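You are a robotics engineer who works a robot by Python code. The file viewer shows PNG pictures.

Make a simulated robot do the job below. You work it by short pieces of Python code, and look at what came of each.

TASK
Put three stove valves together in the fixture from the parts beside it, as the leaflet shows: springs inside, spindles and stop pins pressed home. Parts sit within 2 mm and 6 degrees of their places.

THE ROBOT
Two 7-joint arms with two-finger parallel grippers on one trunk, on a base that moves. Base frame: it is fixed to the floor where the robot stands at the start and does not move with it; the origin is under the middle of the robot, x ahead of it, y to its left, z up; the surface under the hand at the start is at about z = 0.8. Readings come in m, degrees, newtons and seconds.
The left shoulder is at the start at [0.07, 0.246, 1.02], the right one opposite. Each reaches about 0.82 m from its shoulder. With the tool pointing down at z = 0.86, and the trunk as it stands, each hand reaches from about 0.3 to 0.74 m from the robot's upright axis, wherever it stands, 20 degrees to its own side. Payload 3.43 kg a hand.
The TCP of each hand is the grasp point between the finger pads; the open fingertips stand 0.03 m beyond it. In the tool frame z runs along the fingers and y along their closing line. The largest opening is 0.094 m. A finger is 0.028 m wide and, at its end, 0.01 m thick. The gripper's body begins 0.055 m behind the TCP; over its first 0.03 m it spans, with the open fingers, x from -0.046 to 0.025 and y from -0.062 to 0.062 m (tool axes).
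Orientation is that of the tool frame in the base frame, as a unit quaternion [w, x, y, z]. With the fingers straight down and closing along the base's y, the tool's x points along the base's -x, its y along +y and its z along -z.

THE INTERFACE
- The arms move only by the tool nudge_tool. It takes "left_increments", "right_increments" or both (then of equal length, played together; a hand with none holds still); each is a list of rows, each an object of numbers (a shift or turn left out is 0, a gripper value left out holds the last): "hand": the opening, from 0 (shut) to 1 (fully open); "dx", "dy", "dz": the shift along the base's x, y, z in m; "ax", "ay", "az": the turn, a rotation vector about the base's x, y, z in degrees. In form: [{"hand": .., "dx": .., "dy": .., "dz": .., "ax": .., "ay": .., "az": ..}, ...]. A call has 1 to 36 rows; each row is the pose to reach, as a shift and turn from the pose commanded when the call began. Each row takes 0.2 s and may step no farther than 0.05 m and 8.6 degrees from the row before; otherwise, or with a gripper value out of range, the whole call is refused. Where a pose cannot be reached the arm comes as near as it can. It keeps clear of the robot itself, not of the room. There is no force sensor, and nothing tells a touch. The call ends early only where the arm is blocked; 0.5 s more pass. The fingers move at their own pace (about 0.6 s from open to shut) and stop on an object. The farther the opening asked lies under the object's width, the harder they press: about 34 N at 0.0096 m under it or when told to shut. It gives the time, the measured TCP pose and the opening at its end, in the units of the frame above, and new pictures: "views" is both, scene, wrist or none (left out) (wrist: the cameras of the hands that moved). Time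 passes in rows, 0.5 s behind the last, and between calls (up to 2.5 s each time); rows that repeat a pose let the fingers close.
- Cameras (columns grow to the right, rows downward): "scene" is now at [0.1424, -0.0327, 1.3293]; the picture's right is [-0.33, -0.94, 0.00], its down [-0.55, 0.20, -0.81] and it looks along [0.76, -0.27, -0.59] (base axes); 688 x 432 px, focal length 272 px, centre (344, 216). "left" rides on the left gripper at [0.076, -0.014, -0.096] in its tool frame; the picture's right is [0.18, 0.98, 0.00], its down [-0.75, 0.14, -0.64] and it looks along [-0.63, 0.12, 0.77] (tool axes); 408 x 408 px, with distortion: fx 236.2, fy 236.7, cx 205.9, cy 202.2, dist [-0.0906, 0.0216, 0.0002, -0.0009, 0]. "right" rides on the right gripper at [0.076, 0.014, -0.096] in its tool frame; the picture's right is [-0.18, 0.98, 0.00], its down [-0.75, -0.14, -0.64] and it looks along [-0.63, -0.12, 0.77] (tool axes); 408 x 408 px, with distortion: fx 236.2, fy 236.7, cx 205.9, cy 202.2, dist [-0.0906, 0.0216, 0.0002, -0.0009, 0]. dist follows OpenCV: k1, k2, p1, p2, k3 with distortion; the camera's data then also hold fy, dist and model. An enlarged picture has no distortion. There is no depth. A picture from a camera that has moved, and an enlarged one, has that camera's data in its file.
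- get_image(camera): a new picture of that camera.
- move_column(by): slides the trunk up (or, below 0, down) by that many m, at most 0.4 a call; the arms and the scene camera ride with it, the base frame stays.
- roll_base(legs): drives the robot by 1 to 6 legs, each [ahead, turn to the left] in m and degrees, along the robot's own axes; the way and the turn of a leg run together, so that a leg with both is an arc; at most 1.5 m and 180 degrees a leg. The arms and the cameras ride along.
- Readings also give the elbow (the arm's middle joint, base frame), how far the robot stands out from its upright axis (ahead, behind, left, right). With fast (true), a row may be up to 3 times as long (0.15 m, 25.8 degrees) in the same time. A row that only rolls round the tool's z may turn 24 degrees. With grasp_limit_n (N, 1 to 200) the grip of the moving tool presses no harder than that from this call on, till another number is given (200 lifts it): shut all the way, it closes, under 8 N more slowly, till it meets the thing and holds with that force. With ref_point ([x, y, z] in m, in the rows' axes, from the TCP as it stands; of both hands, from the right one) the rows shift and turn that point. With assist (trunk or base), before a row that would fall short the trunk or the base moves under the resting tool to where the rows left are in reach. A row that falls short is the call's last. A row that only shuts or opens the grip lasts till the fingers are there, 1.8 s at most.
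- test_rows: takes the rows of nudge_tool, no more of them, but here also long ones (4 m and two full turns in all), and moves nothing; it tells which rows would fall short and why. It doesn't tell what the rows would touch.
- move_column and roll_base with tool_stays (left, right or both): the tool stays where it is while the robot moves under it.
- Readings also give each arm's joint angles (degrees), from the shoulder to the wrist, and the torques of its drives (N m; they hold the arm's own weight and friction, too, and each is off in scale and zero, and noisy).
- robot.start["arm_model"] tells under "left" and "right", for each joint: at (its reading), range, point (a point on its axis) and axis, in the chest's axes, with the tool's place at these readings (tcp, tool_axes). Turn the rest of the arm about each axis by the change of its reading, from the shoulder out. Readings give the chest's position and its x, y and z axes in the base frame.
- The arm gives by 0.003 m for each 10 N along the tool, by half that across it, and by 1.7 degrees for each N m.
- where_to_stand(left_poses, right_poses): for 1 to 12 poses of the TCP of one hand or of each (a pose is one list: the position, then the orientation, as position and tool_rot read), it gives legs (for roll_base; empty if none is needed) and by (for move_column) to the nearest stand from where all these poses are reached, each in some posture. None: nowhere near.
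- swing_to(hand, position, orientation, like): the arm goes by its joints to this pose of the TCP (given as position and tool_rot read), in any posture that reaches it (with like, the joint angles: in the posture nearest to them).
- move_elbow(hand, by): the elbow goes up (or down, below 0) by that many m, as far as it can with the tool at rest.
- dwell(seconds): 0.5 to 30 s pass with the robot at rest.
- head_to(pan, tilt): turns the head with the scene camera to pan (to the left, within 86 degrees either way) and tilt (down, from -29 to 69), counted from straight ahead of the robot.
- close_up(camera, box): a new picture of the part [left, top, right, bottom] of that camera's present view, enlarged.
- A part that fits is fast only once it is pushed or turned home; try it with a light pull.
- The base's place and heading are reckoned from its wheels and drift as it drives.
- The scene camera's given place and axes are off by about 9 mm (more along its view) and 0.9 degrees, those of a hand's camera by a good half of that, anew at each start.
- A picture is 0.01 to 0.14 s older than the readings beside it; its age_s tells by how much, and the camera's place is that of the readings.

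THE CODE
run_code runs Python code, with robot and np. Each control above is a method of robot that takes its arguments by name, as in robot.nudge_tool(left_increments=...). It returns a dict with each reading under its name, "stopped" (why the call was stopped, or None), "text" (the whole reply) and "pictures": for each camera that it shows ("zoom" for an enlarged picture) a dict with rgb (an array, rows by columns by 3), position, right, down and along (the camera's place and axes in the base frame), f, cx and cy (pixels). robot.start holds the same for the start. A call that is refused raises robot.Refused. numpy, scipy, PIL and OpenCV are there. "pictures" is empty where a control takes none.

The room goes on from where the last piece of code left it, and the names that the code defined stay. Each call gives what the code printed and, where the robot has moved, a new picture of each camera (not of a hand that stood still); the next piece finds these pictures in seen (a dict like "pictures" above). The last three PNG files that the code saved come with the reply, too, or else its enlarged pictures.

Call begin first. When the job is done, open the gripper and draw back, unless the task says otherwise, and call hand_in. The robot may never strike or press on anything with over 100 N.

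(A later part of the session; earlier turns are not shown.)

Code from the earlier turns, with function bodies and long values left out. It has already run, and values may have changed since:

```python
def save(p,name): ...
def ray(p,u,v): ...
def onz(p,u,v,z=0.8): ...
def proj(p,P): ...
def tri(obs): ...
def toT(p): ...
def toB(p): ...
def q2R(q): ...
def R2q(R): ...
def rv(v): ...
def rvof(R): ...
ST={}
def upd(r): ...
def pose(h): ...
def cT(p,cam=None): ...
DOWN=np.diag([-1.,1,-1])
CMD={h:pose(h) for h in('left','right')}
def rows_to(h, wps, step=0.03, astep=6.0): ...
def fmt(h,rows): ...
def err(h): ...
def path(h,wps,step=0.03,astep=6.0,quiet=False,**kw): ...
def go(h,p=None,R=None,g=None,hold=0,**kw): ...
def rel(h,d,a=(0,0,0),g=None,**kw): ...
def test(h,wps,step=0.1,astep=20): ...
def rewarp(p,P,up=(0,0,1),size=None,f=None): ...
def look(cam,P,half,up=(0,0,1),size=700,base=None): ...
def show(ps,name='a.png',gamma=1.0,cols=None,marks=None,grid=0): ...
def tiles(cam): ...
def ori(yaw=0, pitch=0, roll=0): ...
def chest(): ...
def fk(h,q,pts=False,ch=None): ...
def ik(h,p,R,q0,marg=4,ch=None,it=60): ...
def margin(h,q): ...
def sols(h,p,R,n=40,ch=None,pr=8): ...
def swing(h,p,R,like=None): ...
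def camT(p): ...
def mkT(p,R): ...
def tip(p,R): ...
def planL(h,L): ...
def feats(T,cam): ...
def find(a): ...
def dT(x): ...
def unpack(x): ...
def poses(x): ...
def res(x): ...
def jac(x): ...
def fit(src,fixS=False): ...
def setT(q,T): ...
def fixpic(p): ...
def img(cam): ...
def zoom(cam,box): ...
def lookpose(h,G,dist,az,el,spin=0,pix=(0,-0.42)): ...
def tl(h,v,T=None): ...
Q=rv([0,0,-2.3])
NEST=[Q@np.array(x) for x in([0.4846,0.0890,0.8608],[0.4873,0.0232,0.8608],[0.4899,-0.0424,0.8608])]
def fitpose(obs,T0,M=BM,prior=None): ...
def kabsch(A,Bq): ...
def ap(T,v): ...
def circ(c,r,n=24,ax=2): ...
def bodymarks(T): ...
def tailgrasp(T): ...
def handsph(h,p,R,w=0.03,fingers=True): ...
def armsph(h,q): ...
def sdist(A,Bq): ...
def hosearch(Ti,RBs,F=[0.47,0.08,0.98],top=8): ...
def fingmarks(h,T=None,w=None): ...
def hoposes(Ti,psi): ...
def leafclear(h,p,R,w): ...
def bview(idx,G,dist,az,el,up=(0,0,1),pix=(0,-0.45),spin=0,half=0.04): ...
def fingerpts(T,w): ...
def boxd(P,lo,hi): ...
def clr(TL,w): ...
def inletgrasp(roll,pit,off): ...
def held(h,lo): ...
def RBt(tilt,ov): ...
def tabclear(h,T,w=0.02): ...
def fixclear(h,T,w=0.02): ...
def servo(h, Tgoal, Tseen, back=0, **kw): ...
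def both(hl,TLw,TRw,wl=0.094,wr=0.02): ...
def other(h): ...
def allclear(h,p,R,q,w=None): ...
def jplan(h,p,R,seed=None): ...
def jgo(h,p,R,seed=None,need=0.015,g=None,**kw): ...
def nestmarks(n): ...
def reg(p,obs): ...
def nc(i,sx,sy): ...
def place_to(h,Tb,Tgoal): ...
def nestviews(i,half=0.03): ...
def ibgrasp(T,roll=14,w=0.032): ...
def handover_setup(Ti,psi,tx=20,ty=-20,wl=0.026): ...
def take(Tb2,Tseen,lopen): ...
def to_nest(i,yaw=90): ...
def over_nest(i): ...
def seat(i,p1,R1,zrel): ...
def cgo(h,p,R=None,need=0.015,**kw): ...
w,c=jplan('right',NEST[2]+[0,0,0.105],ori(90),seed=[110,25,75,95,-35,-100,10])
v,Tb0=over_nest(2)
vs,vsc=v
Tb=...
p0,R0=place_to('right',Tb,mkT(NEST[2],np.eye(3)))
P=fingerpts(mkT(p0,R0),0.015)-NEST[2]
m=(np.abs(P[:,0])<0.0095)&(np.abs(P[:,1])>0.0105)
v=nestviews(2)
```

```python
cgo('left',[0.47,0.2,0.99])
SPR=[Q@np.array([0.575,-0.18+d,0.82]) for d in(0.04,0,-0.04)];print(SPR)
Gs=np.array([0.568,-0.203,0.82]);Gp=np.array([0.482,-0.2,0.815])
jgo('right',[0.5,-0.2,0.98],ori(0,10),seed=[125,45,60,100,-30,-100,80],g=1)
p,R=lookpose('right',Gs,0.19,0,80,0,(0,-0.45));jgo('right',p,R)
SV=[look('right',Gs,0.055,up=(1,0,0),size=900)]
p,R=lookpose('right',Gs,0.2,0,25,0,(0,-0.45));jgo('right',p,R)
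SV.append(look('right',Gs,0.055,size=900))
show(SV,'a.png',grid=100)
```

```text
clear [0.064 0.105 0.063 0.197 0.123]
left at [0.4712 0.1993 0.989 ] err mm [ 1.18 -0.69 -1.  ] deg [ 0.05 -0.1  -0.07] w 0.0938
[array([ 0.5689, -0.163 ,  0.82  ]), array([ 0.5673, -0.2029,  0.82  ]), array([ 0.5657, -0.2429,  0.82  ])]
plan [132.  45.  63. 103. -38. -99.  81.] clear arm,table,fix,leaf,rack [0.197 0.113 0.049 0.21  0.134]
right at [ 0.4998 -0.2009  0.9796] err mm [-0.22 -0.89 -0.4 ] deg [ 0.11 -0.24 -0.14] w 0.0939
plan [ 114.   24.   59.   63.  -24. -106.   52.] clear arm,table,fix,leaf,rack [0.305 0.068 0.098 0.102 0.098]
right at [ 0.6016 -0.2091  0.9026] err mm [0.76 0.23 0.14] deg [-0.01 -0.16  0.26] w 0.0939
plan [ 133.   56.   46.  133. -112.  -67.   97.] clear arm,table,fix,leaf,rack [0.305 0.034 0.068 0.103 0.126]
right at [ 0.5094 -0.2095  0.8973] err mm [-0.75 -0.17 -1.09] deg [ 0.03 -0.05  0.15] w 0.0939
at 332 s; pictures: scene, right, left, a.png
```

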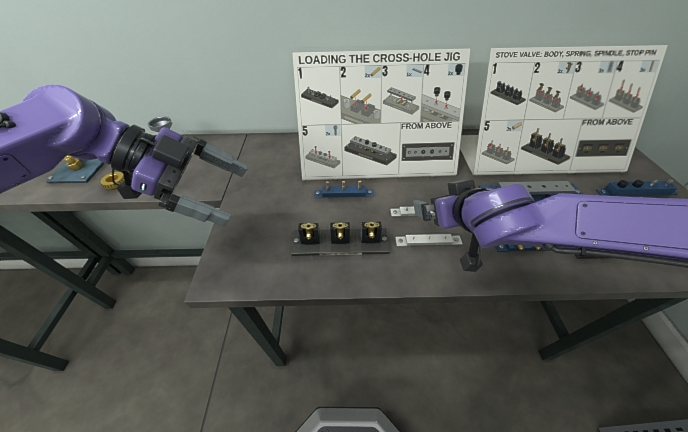

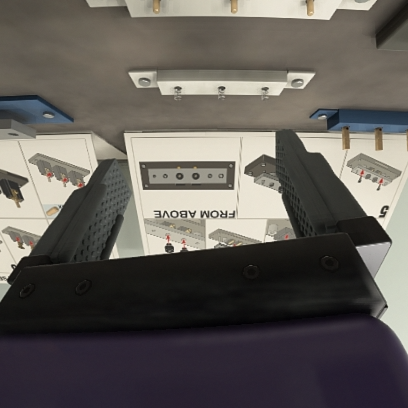

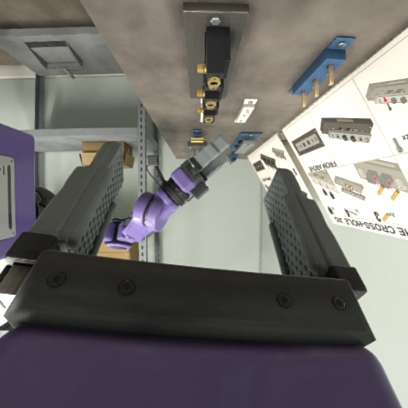

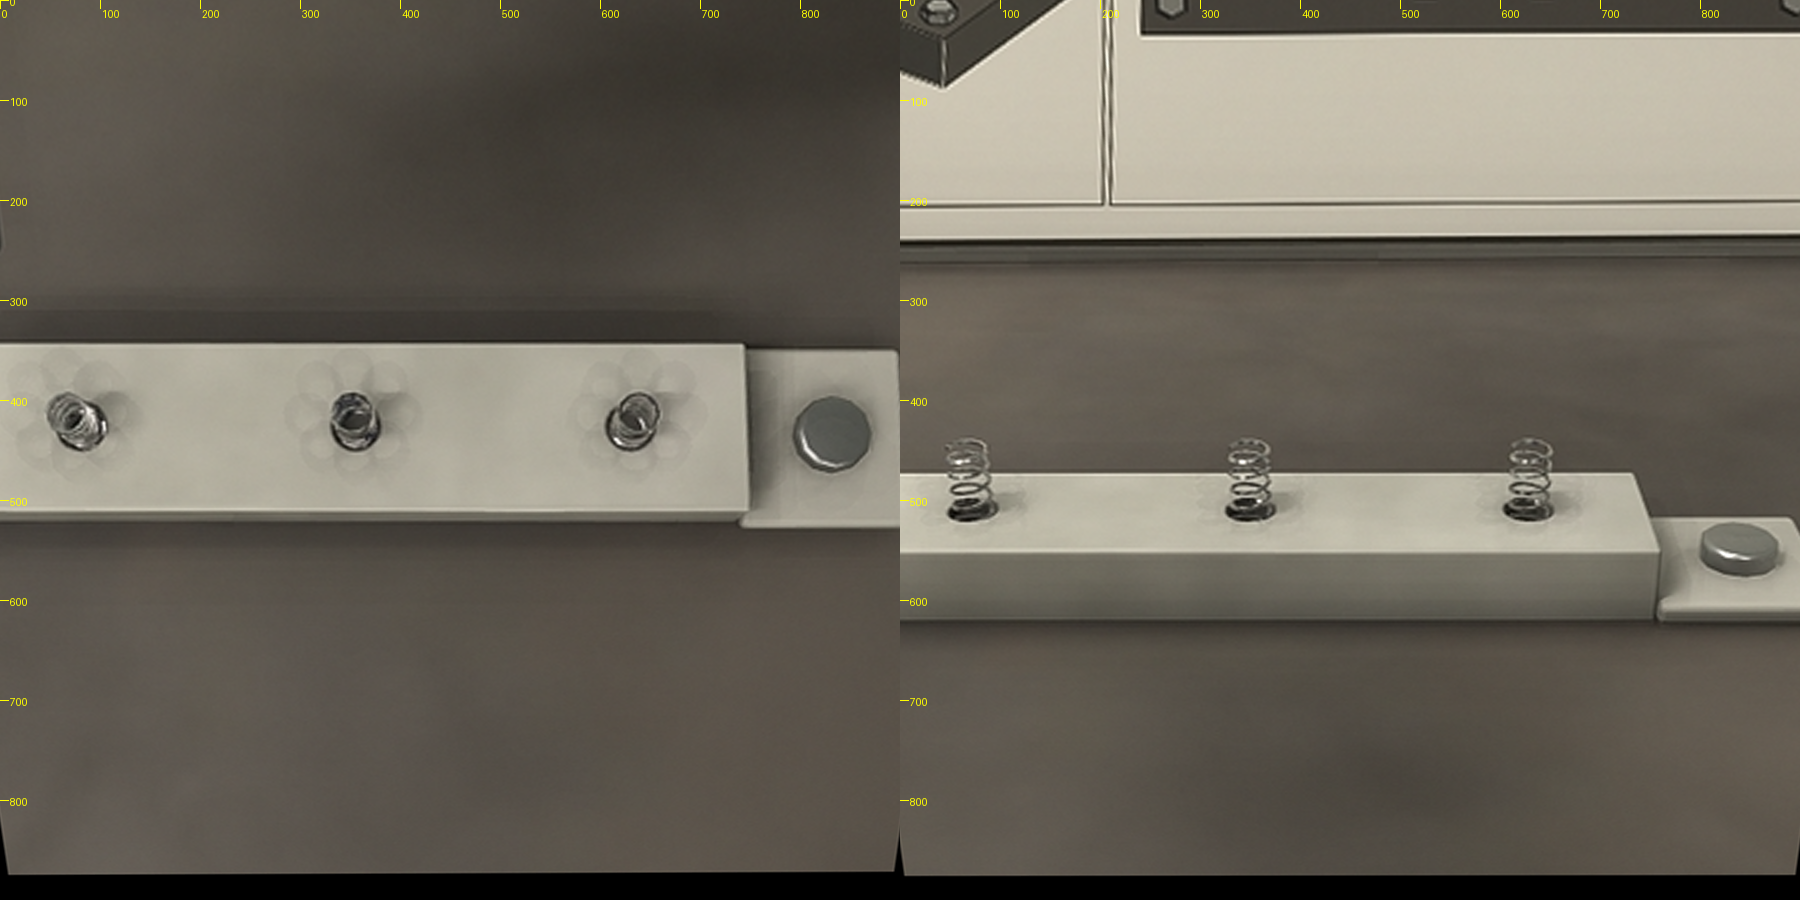

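```python
SPT=[];SPH=[]
for a,b,c,d in[((69,413),(68,446),(82,427),(72,511)),((351,413),(349,447),(355,427),(351,511)),((640,413),(631,446),(632,426),(628,510))]:
    X,e=tri([(SV[0],*a),(SV[1],*b)]);Y,e2=tri([(SV[0],*c),(SV[1],*d)]);SPT.append(X);SPH.append(Y);print(X,e,Y,e2)
print(tri([(SV[0],749,512),(SV[1],760,550)]),tri([(SV[0],745,344),(SV[1],732,474)]))
z1=zoom('scene',[600,70,655,115]);z2=zoom('scene',[520,122,577,170]);z3=zoom('scene',[575,130,632,166]);z4=zoom('scene',[478,118,528,168])
show([z1,z2,z3,z4],'a.png',cols=2)
```

```text
[ 0.5729 -0.1555  0.8181] [0.35, 0.35] [ 0.5729 -0.155   0.809 ] [0.28, 0.28]
[ 0.5729 -0.1906  0.818 ] [0.2, 0.2] [ 0.5729 -0.1906  0.8091] [0.17, 0.17]
[ 0.5729 -0.2262  0.8182] [0.42, 0.42] [ 0.573  -0.2262  0.8092] [0.43, 0.43]
(array([ 0.5617, -0.2411,  0.8095]), [0.34, 0.34]) (array([ 0.584 , -0.2413,  0.809 ]), [0.45, 0.45])
at 332 s; pictures: a.png
```

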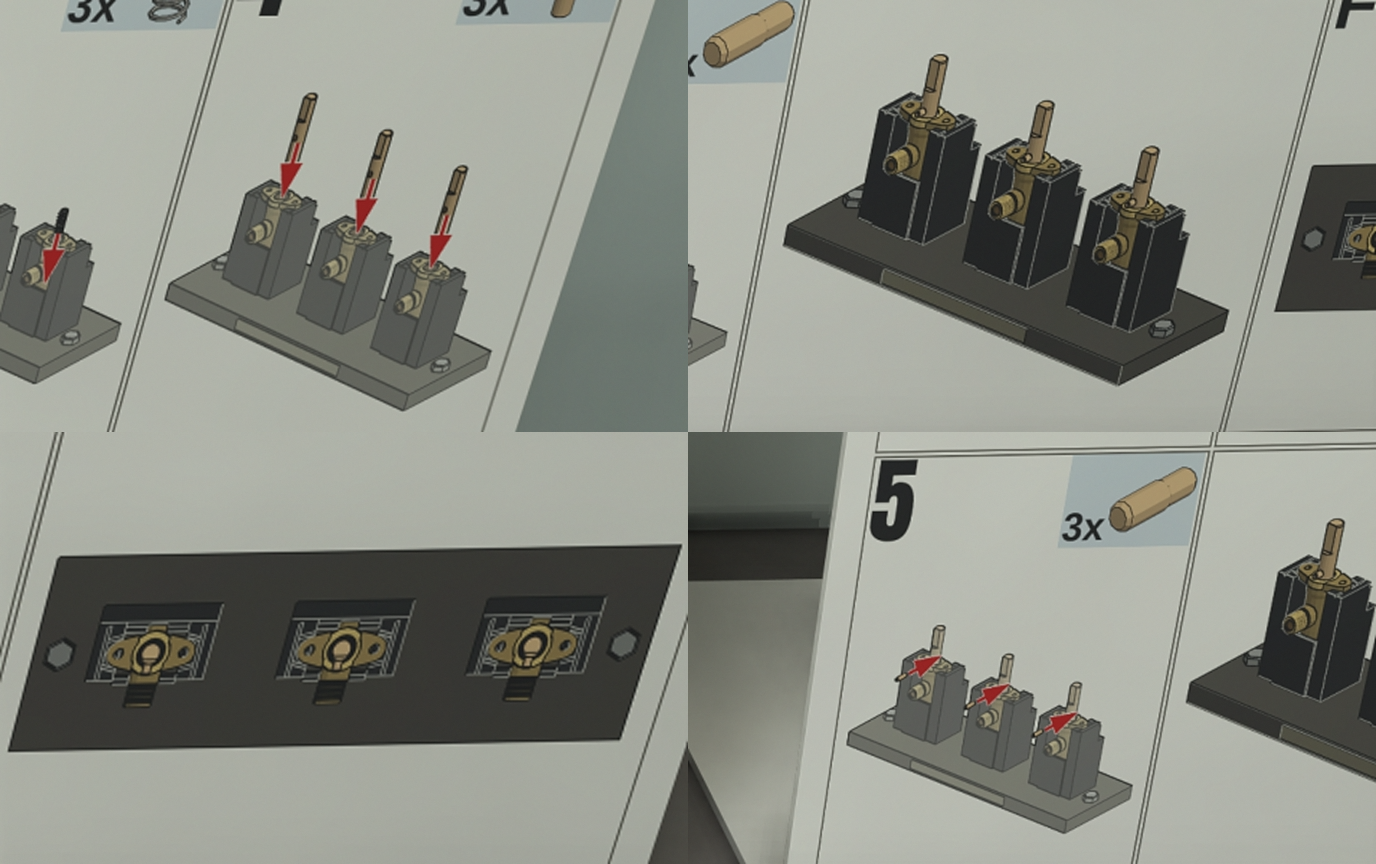

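```python
BORE=[n+[0,0,0.0015] for n in NEST]
XS=0.007
def springpose(i): return SPT[i]+[XS,0,0.03-0.0055]
jgo('right',springpose(0)+[0,0,0.05],DOWN,seed=[115,30,65,80,-30,-100,70],g=0.13)
go('right',springpose(0)+[0,0,0.009],step=0.01,hold=1)
p,R=lookpose('left',BORE[1],0.18,0,89.9,0,(0,-0.5));jgo('left',p,R,seed=[115,15,70,70,-20,-110,80])
v=[look('left',BORE[1],0.02,up=(1,0,0),size=600),look('right',SPT[0],0.02,size=600),look('scene',SPT[0],0.03,size=600)]
show(v,'a.png',grid=100,gamma=0.6,marks=[SPT[0],SPH[0],BORE[1]])
```

```text
plan [114.  25.  64.  76. -35. -98.  71.] clear arm,table,fix,leaf,rack [0.252 0.04  0.063 0.109 0.056]
right at [ 0.5795 -0.1564  0.893 ] err mm [-0.41 -0.95  0.37] deg [ 0.08 -0.22  0.16] w 0.0483
right at [ 0.5796 -0.156   0.8508] err mm [-0.23 -0.54 -0.83] deg [0.   0.   0.16] w 0.0157
plan [ 111.    6.   70.   57.  -13. -118.   78.] clear arm,table,fix,leaf,rack [0.018 0.091 0.041 0.145 0.083]
left at [ 0.5484 -0.0002  0.9275] err mm [2.35 0.32 0.4 ] deg [-0.12 -0.11 -0.14] w 0.0938
at 342 s; pictures: scene, right, left, a.png
```

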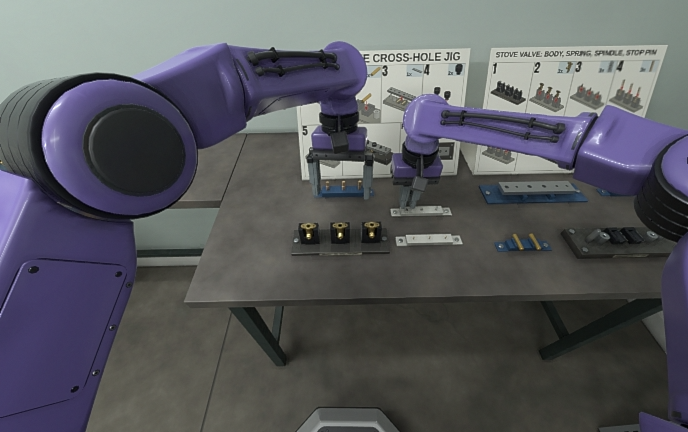

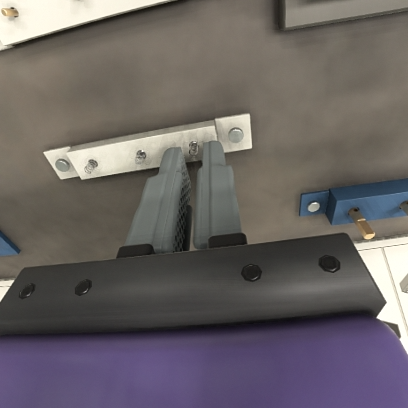

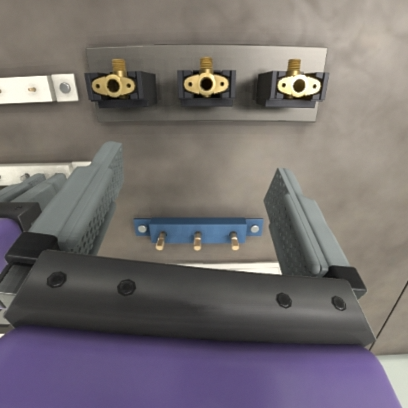

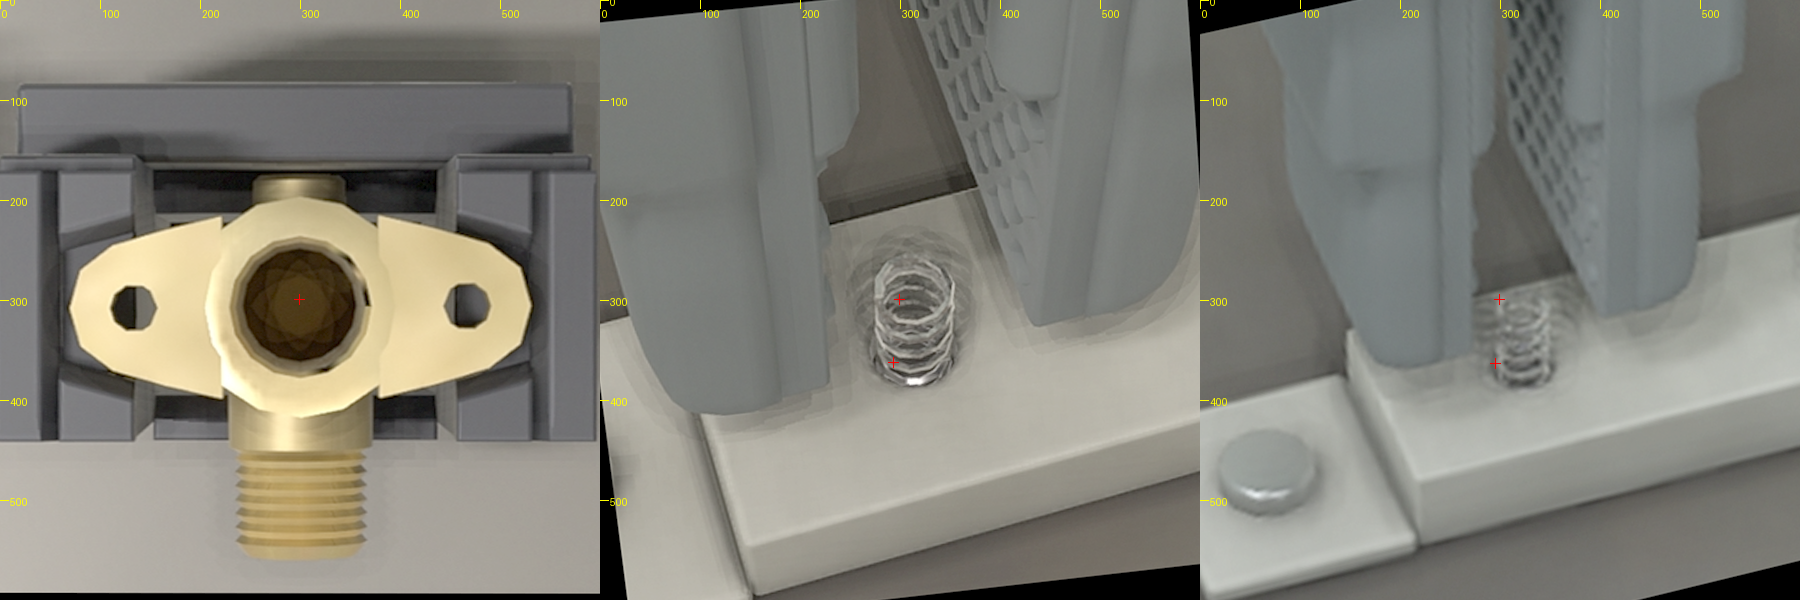

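```python
print(ST['right_width'])
vr=v[1]
d1=onz(vr,314,290,SPT[0][2])-SPT[0];d2=onz(vr,313,355,SPH[0][2])-SPH[0];print(d1,d2)
cgo('left',[0.47,0.16,0.99],need=0.012)
rel('right',[0,0,0.03])
FV={}
for h in('right','left'):
  FV[h]=[]
  for g in(1.0,0.1):
    go(h,g=g,hold=8,grasp_limit_n=200)
    w=ST[h+'_width'];b=img(h);T=b['tool']
    for s in(1,-1):
        pv=look(h,tl(h,[0.0135,s*(w/2+0.001),0.0295],T),0.012,up=-T[1][:,2],size=400,base=b);pv['w']=w;pv['s']=s;FV[h].append(pv)
show(FV['right']+FV['left'],'a.png',cols=4,grid=50,gamma=0.7)
```

```text
0.0119
[ 0.0004 -0.0011  0.    ] [ 0.0001 -0.0015  0.    ]
clear [0.033 0.098 0.045 0.161 0.094]
left at [0.47   0.16   0.9906] err mm [ 0.   -0.04  0.6 ] deg [-0.09 -0.22 -0.14] w 0.0938
right at [ 0.58   -0.1557  0.88  ] err mm [ 0.15 -0.21 -1.63] deg [0.   0.   0.16] w 0.0119
right at [ 0.5805 -0.1557  0.8801] err mm [ 0.57 -0.25 -1.53] deg [0.   0.   0.16] w 0.0939
right at [ 0.5802 -0.1557  0.8802] err mm [ 0.29 -0.22 -1.43] deg [0.   0.   0.16] w 0.0093
left at [0.47   0.1601 0.9905] err mm [0.01 0.1  0.5 ] deg [-0.12 -0.11 -0.14] w 0.0938
left at [0.4704 0.1601 0.9911] err mm [0.44 0.07 1.1 ] deg [-0.12 -0.11 -0.14] w 0.01
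at 354 s; pictures: scene, right, left, a.png
```

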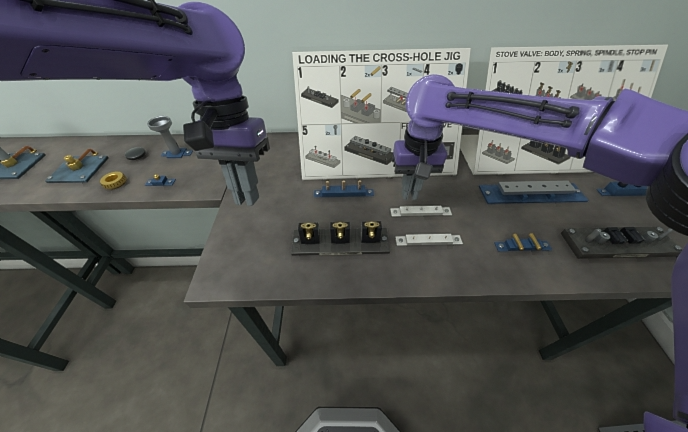

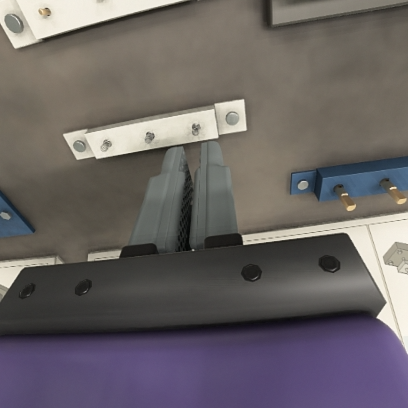

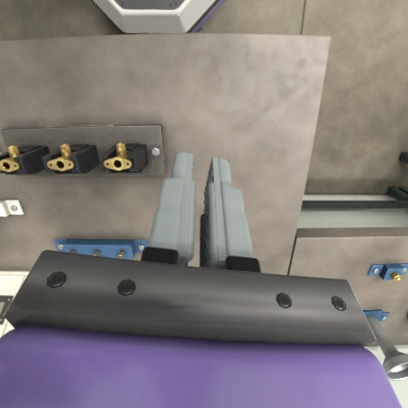

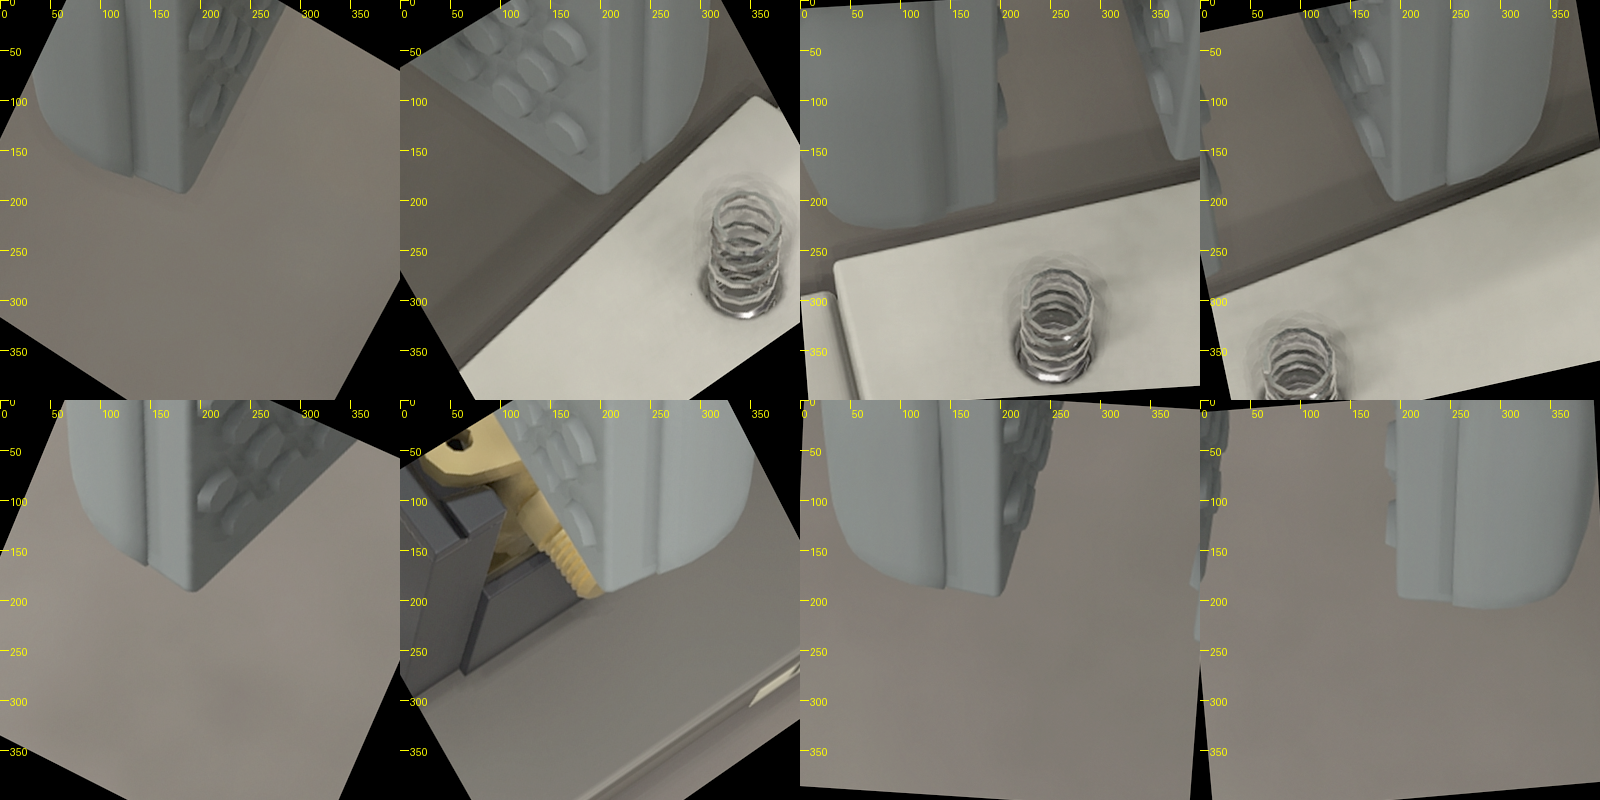

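```python
go('left',g=1,hold=3)
SPT=[s+[0.0003,-0.0012,0] for s in SPT];SPH=[s+[0.0003,-0.0012,0] for s in SPH]
def springpose(i): return SPT[i]+[XS,-0.0003,0.03-0.006]
def ownview(h,pt,half=0.015,size=600):
    b=img(h);T=b['tool'];return look(h,tl(h,pt,T),half,up=-T[1][:,2],size=size,base=b)
def pickspring(i):
    go('right',springpose(i)+[0,0,0.01],DOWN,g=0.11,step=0.015,hold=1)
    go('right',springpose(i),step=0.003,hold=1)
    a=ownview('right',[XS,0,0.029])
    return a
a=pickspring(0)
T=a['tool'];show(a,'a.png',grid=100,gamma=0.8,marks=[tl('right',[XS,0.0003,0.024],T),tl('right',[XS,0.0003,0.033],T)])
```

```text
left at [0.4697 0.1601 0.9909] err mm [-0.34  0.06  0.9 ] deg [-0.12 -0.11 -0.14] w 0.0937
right at [ 0.5802 -0.1574  0.8515] err mm [ 0.07 -0.36 -0.63] deg [0.   0.   0.16] w 0.0093
right at [ 0.5811 -0.1571  0.841 ] err mm [ 0.87 -0.07 -1.13] deg [0.   0.   0.16] w 0.0093
at 358 s; pictures: scene, right, left, a.png
```

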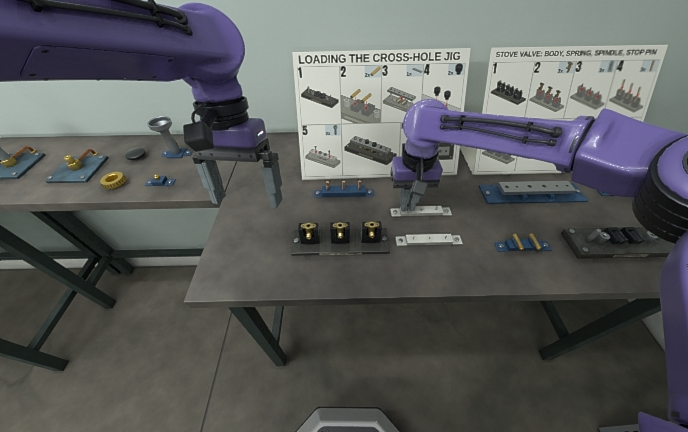

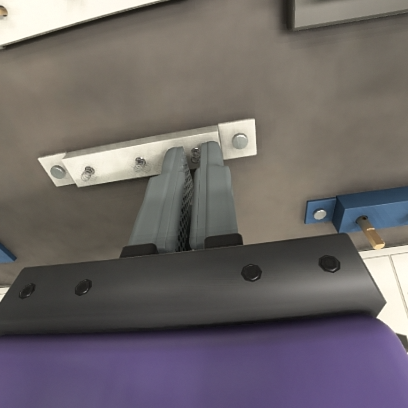

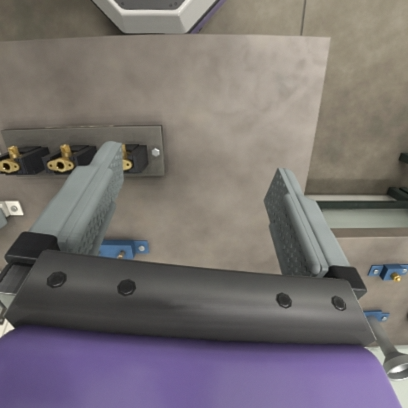

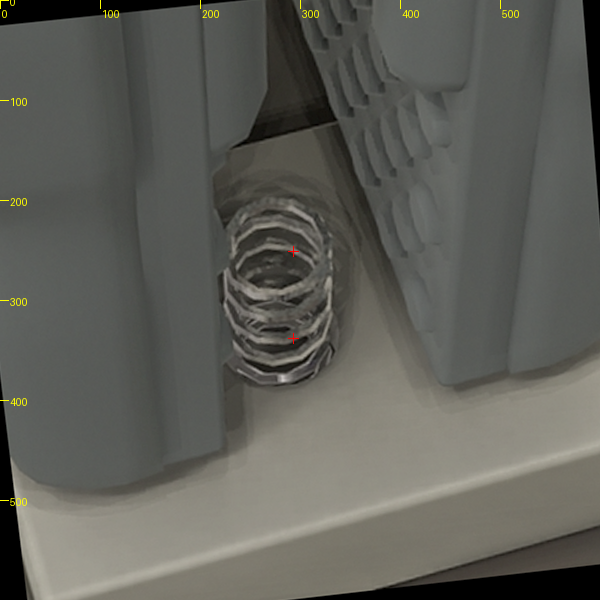

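```python
rel('right',[0,0.0007,0])
go('right',g=0.008,hold=5,grasp_limit_n=8)
a=ownview('right',[XS,0,0.031])
rel('right',[0,0,0.025],step=0.004)
b=ownview('right',[XS,0,0.031])
c=look('scene',tl('right',[XS,0,0.034]),0.025,size=600)
show([a,b,c],'a.png',grid=100,gamma=0.8)
```

```text
right at [ 0.581  -0.157   0.8409] err mm [ 0.81 -0.7  -1.23] deg [0.   0.   0.16] w 0.0093
right at [ 0.581  -0.1564  0.8409] err mm [ 0.85 -0.13 -1.23] deg [0.   0.   0.16] w 0.0049
right at [ 0.5804 -0.1567  0.8668] err mm [ 0.27 -0.37 -0.33] deg [0.   0.   0.16] w 0.0049
at 362 s; pictures: scene, right, a.png
```

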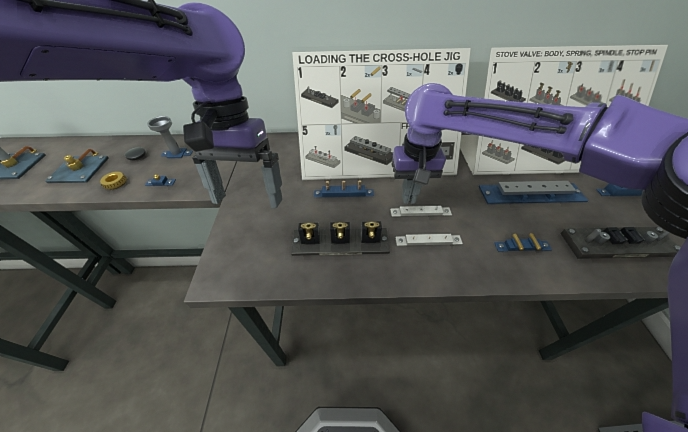

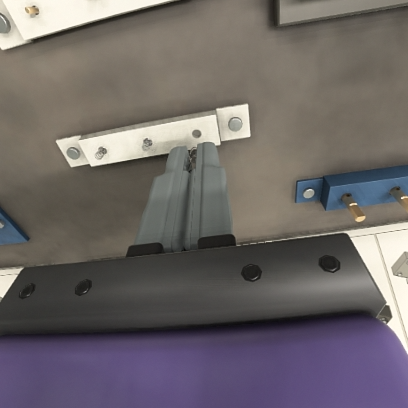

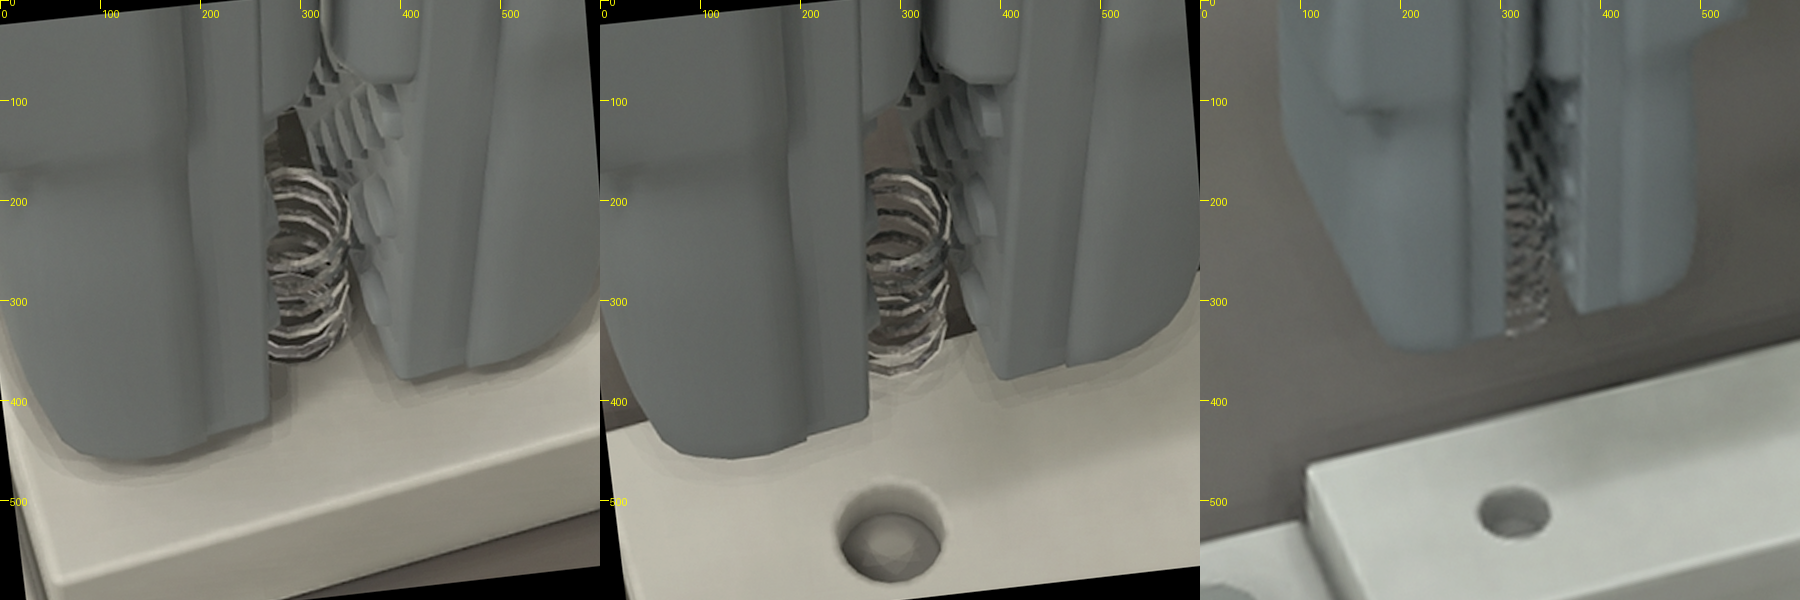

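```python
def observer(i,d=0.24,el=10,dz=0.008,az=-90):
    p,R=lookpose('left',BORE[i]+[0,0,dz],d,az,el,0,(0,-0.25));jgo('left',p,R,seed=[120,60,60,105,-10,-60,-55])
def overbore(i,z): return BORE[i]+[XS,0,0.03+z]
path('right',[(CMD['right'][0]*[1,1,0]+[0,0,0.93],DOWN,None),(overbore(0,0.04),DOWN,None),(overbore(0,0.010),DOWN,None,1)],step=0.02);held('right',0.004)
observer(0)
def boreviews(i,half=0.016,dz=0.005):
    return [look('left',BORE[i]+[0,0,dz],half,size=600),look('scene',BORE[i]+[0,0,dz],half*1.3,size=600),look('right',BORE[i]+[0,0,dz],half,size=600)]
v=boreviews(0);show(v,'a.png',grid=100,gamma=0.8)
```

```text
clock: 365.8
left_position: [0.6699, -0.0446, 0.9891]
left_tool_rot: [-0.115, 0.433, 0.894, 0.024]
left_width: 0.0911
left_joint angles: [157.0, 11.1, 19.5, 94.1, 16.3, -96.2, 39.4]
left_joint torques: [9.68, -1.57, 9.69, -7.01, 3.68, 4.53, 0.26]
left_elbow: [0.5562, 0.2096, 1.274]
right_position: [0.6263, -0.1423, 0.9303]
right_tool_rot: [0.002, 0.346, 0.938, 0.023]
right_width: 0.0049
right_joint angles: [121.1, -1.5, 65.6, 70.8, -22.1, -93.3, 87.9]
right_joint torques: [14.43, -5.23, 12.13, -1.01, 1.87, 1.94, 0.2]
right_elbow: [0.2984, -0.2392, 1.1617]
right hand out of reach, approached as far as the arm can: row 18 (row 18: the arm would meet the other arm; short by 0.012 m and 0.0 degrees)
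right joints allow a turn about the tool's z of: [100.0, 0.0]
trunk travel left (down, up): [-0.6, 0.24]
robot x, y, heading: [0.2027, 0.1307, -42.0]
stands out: [0.573, 0.272, 0.358, 0.309]
chest position: [0.2045, 0.1346, 1.0217]
chest axes: [[0.7423, -0.67, -0.0002], [0.67, 0.7423, -0.0001], [0.0002, 0.0, 1.0]]
head pan, tilt: [0.0, 49.9]
Traceback (most recent call last):
  File "code79", line 5, in <module>
    path('right',[(CMD['right'][0]*[1,1,0]+[0,0,0.93],DOWN,None),(overbore(0,0.04),DOWN,None),(overbore(0,0.010),DOWN,None,1)],step=0.02);held('right',0.004)
    ~~~~^^^^^^^^^^^^^^^^^^^^^^^^^^^^^^^^^^^^^^^^^^^^^^^^^^^^^^^^^^^^^^^^^^^^^^^^^^^^^^^^^^^^^^^^^^^^^^^^^^^^^^^^^^^^^^^^^^^^^^^^^^^^^^^^^
  File "code9", line 33, in path
    print(r['text']); CMD[h]=pose(h); raise RuntimeError('move stopped/short')
                                      ^^^^^^^^^^^^^^^^^^^^^^^^^^^^^^^^^^^^^^^^
RuntimeError: move stopped/short
at 366 s; pictures: scene, right, left
```

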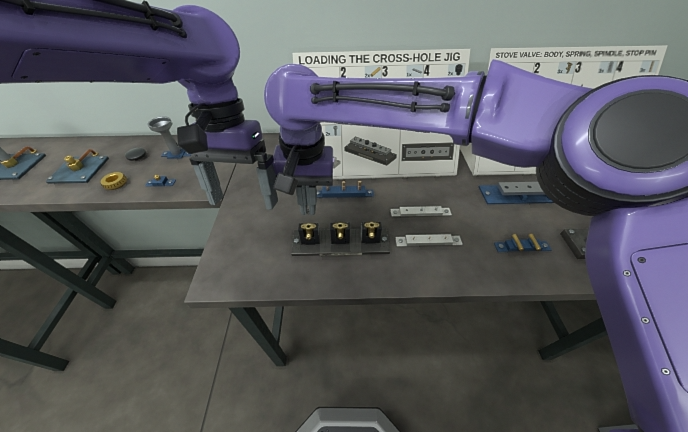

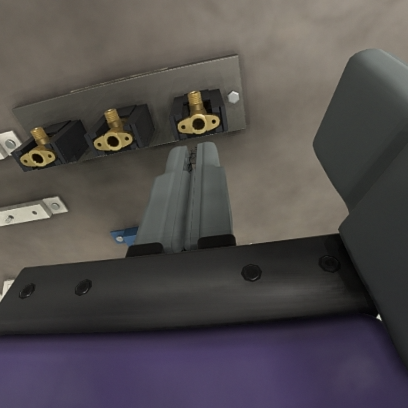

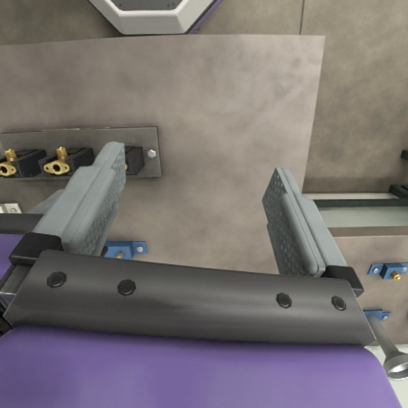

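```python
print(pose('left')[0],CMD['left'][0],pose('right')[0])
rel('right',[0,-0.04,0.005],step=0.01)
print(ST['left_joint torques'],ST['right_joint torques'],ST['left_width'],err('left'))
_path=path
def path(h,wps,step=0.03,astep=6.0,quiet=False,armneed=0.008,**kw):
    q=ST[h+'_joint angles'];cl=[]
    rows=rows_to(h,wps,0.02,8)
    wmax=max([ST[h+'_width']]+[0.094*w[2] for w in wps if w[2] is not None])
    c0=allclear(h,*CMD[h],q,wmax)[0]
    for pp,RR,_ in rows:
        q,ok=ik(h,pp,RR,q,marg=1);cl.append(allclear(h,pp,RR,q,wmax)[0])
    if min(cl)<min(armneed,c0-0.001): raise RuntimeError('arms too near: %.3f'%min(cl))
    return _path(h,wps,step,astep,quiet,**kw)
rel('left',[0,0.08,0.0])
print(pose('right'),CMD['right'],ST['right_width'])
```

```text
[0.4692 0.1656 0.9891] [0.47 0.16 0.99] [0.4993 0.0629 0.9303]
clock: 367.3
left_position: [0.6655, -0.05, 0.991]
left_tool_rot: [-0.116, 0.426, 0.897, 0.026]
left_width: 0.0941
left_joint angles: [156.5, 10.2, 19.8, 93.4, 17.2, -96.5, 40.6]
left_joint torques: [10.25, -0.02, 2.53, -5.33, 0.16, -0.2, 0.0]
left_elbow: [0.5525, 0.2084, 1.2704]
right_position: [0.6, -0.1639, 0.9334]
right_tool_rot: [0.002, 0.345, 0.939, -0.001]
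right_width: 0.0049
right_joint angles: [124.7, 3.3, 63.5, 77.7, -22.5, -92.9, 87.8]
right_joint torques: [15.13, 2.97, 5.6, -5.49, 0.09, -0.09, 0.17]
right_elbow: [0.2825, -0.2544, 1.176]
right joints allow a turn about the tool's z of: [110.0, -310.0]
trunk travel left (down, up): [-0.6, 0.24]
robot x, y, heading: [0.2027, 0.1307, -42.0]
stands out: [0.575, 0.272, 0.352, 0.314]
chest position: [0.2043, 0.1345, 1.0217]
chest axes: [[0.7424, -0.67, -0.0001], [0.67, 0.7424, 0.0001], [0.0, -0.0001, 1.0]]
head pan, tilt: [0.0, 49.9]
Traceback (most recent call last):
  File "code80", line 3, in <module>
    rel('right',[0,-0.04,0.005],step=0.01)
    ~~~^^^^^^^^^^^^^^^^^^^^^^^^^^^^^^^^^^^
  File "code9", line 39, in rel
    return go(h,CMD[h][0]+np.array(d,float),rv(a)@CMD[h][1],g,**kw)
  File "code9", line 37, in go
    return path(h,[(CMD[h][0] if p is None else p,CMD[h][1] if R is None else R,g,hold)],**kw)
  File "code9", line 33, in path
    print(r['text']); CMD[h]=pose(h); raise RuntimeError('move stopped/short')
                                      ^^^^^^^^^^^^^^^^^^^^^^^^^^^^^^^^^^^^^^^^
RuntimeError: move stopped/short
at 367 s; pictures: scene, right, left
```

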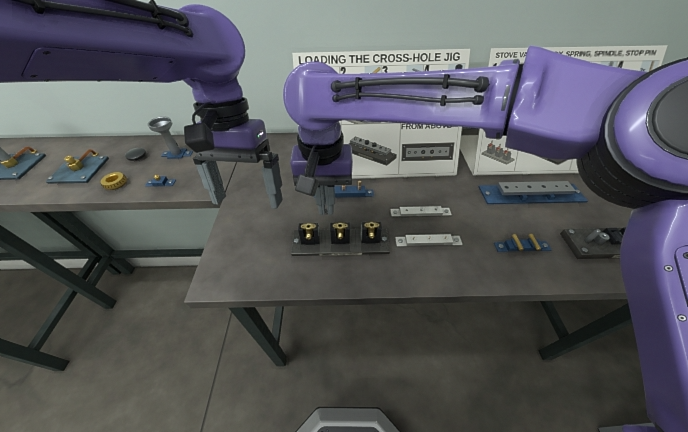

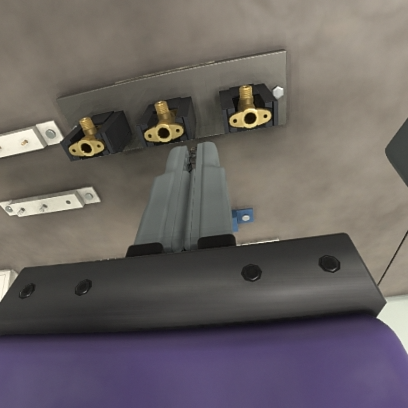

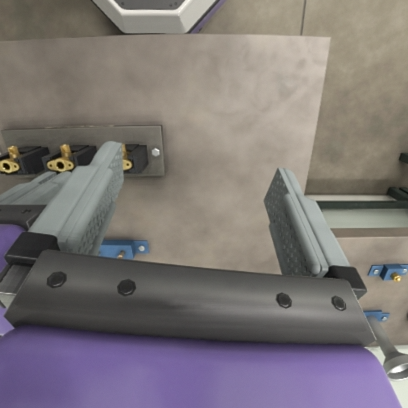

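```python
_path=path
def path(h,wps,step=0.03,astep=6.0,quiet=False,armneed=0.008,**kw):
    q=ST[h+'_joint angles'];cl=[]
    rows=rows_to(h,wps,0.02,8)
    wmax=max([ST[h+'_width']]+[0.094*w[2] for w in wps if w[2] is not None])
    c0=allclear(h,*CMD[h],q,wmax)[0]
    for pp,RR,_ in rows:
        q,ok=ik(h,pp,RR,q,marg=1);cl.append(allclear(h,pp,RR,q,wmax)[0])
    if min(cl)<min(armneed,c0-0.001): raise RuntimeError('arms too near: %.3f'%min(cl))
    return _path(h,wps,step,astep,quiet,**kw)
rel('left',[0,0.09,0.0])
def observer(i,d=0.25,el=10,dz=0.008,az=-90):
    p,R=lookpose('left',BORE[i]+[0,0,dz],d,az,el,0,(0,-0.25));jgo('left',p,R,seed=[120,60,60,105,-10,-60,-55])
def overbore(i,z): return BORE[i]+[XS,0,0.03+z]
observer(0)
path('right',[(overbore(0,0.04),DOWN,None),(overbore(0,0.010),DOWN,None,1)],step=0.02);held('right',0.004)
def boreviews(i,half=0.016,dz=0.005):
    return [look('left',BORE[i]+[0,0,dz],half,size=600),look('scene',BORE[i]+[0,0,dz],half*1.3,size=600),look('right',BORE[i]+[0,0,dz],half,size=600)]
v=boreviews(0);show(v,'a.png',grid=100,gamma=0.8)
```

```text
left at [0.4695 0.2505 0.99  ] err mm [-0.51  0.52  0.  ] deg [-0.24 -0.13 -0.18] w 0.0941
plan [120.  71.  59. 107. -12. -70. -64.] clear arm,table,fix,leaf,rack [0.044 0.063 0.052 1.    0.144]
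left at [0.4831 0.1871 0.9225] err mm [-0.51  0.32 -0.92] deg [-0.04  0.11 -0.13] w 0.0941
right at [0.4952 0.0694 0.903 ] err mm [ 0.42 -0.08  0.7 ] deg [-0.28 -0.23  0.05] w 0.0049
at 375 s; pictures: scene, right, left, a.png
```

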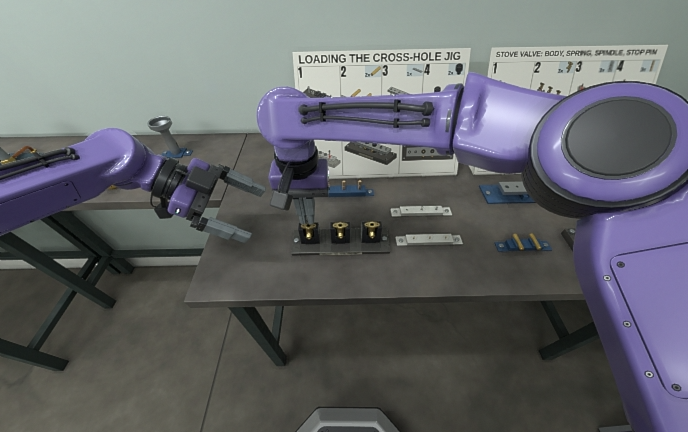

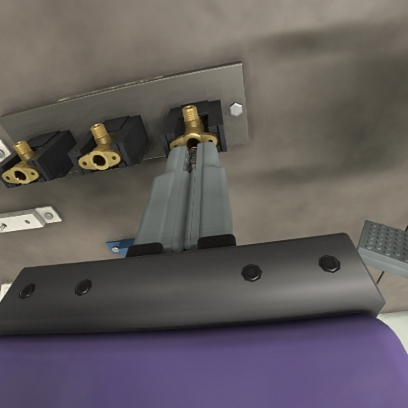

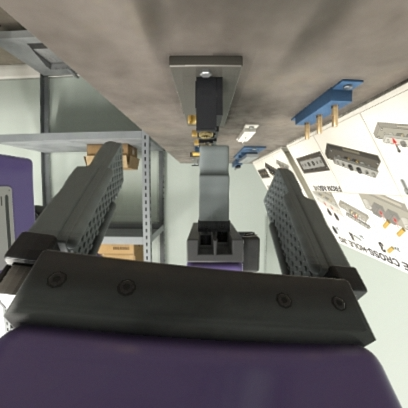

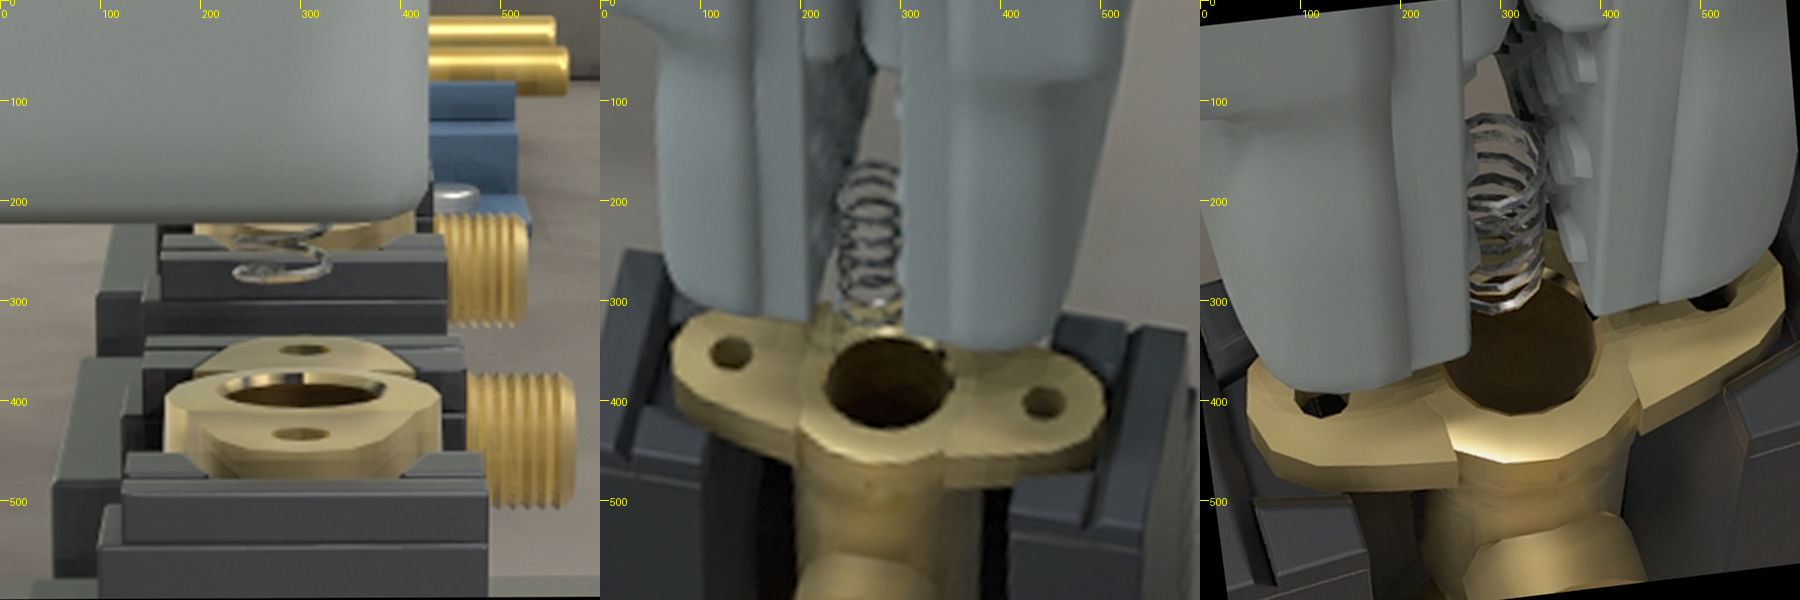

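```python
rel('right',[-0.00105,-0.0013,0])
rel('right',[0,0,-0.0088],step=0.002,hold=1)
v=boreviews(0);show(v,'a.png',grid=100,gamma=0.8)
```

```text
right at [0.4962 0.0681 0.9022] err mm [ 2.44 -0.06 -0.1 ] deg [ 0.04 -0.11 -0.1 ] w 0.0049
right at [0.495  0.0673 0.8941] err mm [ 1.3  -0.89  0.6 ] deg [-0.07 -0.15 -0.1 ] w 0.0049
at 377 s; pictures: scene, right, a.png
```

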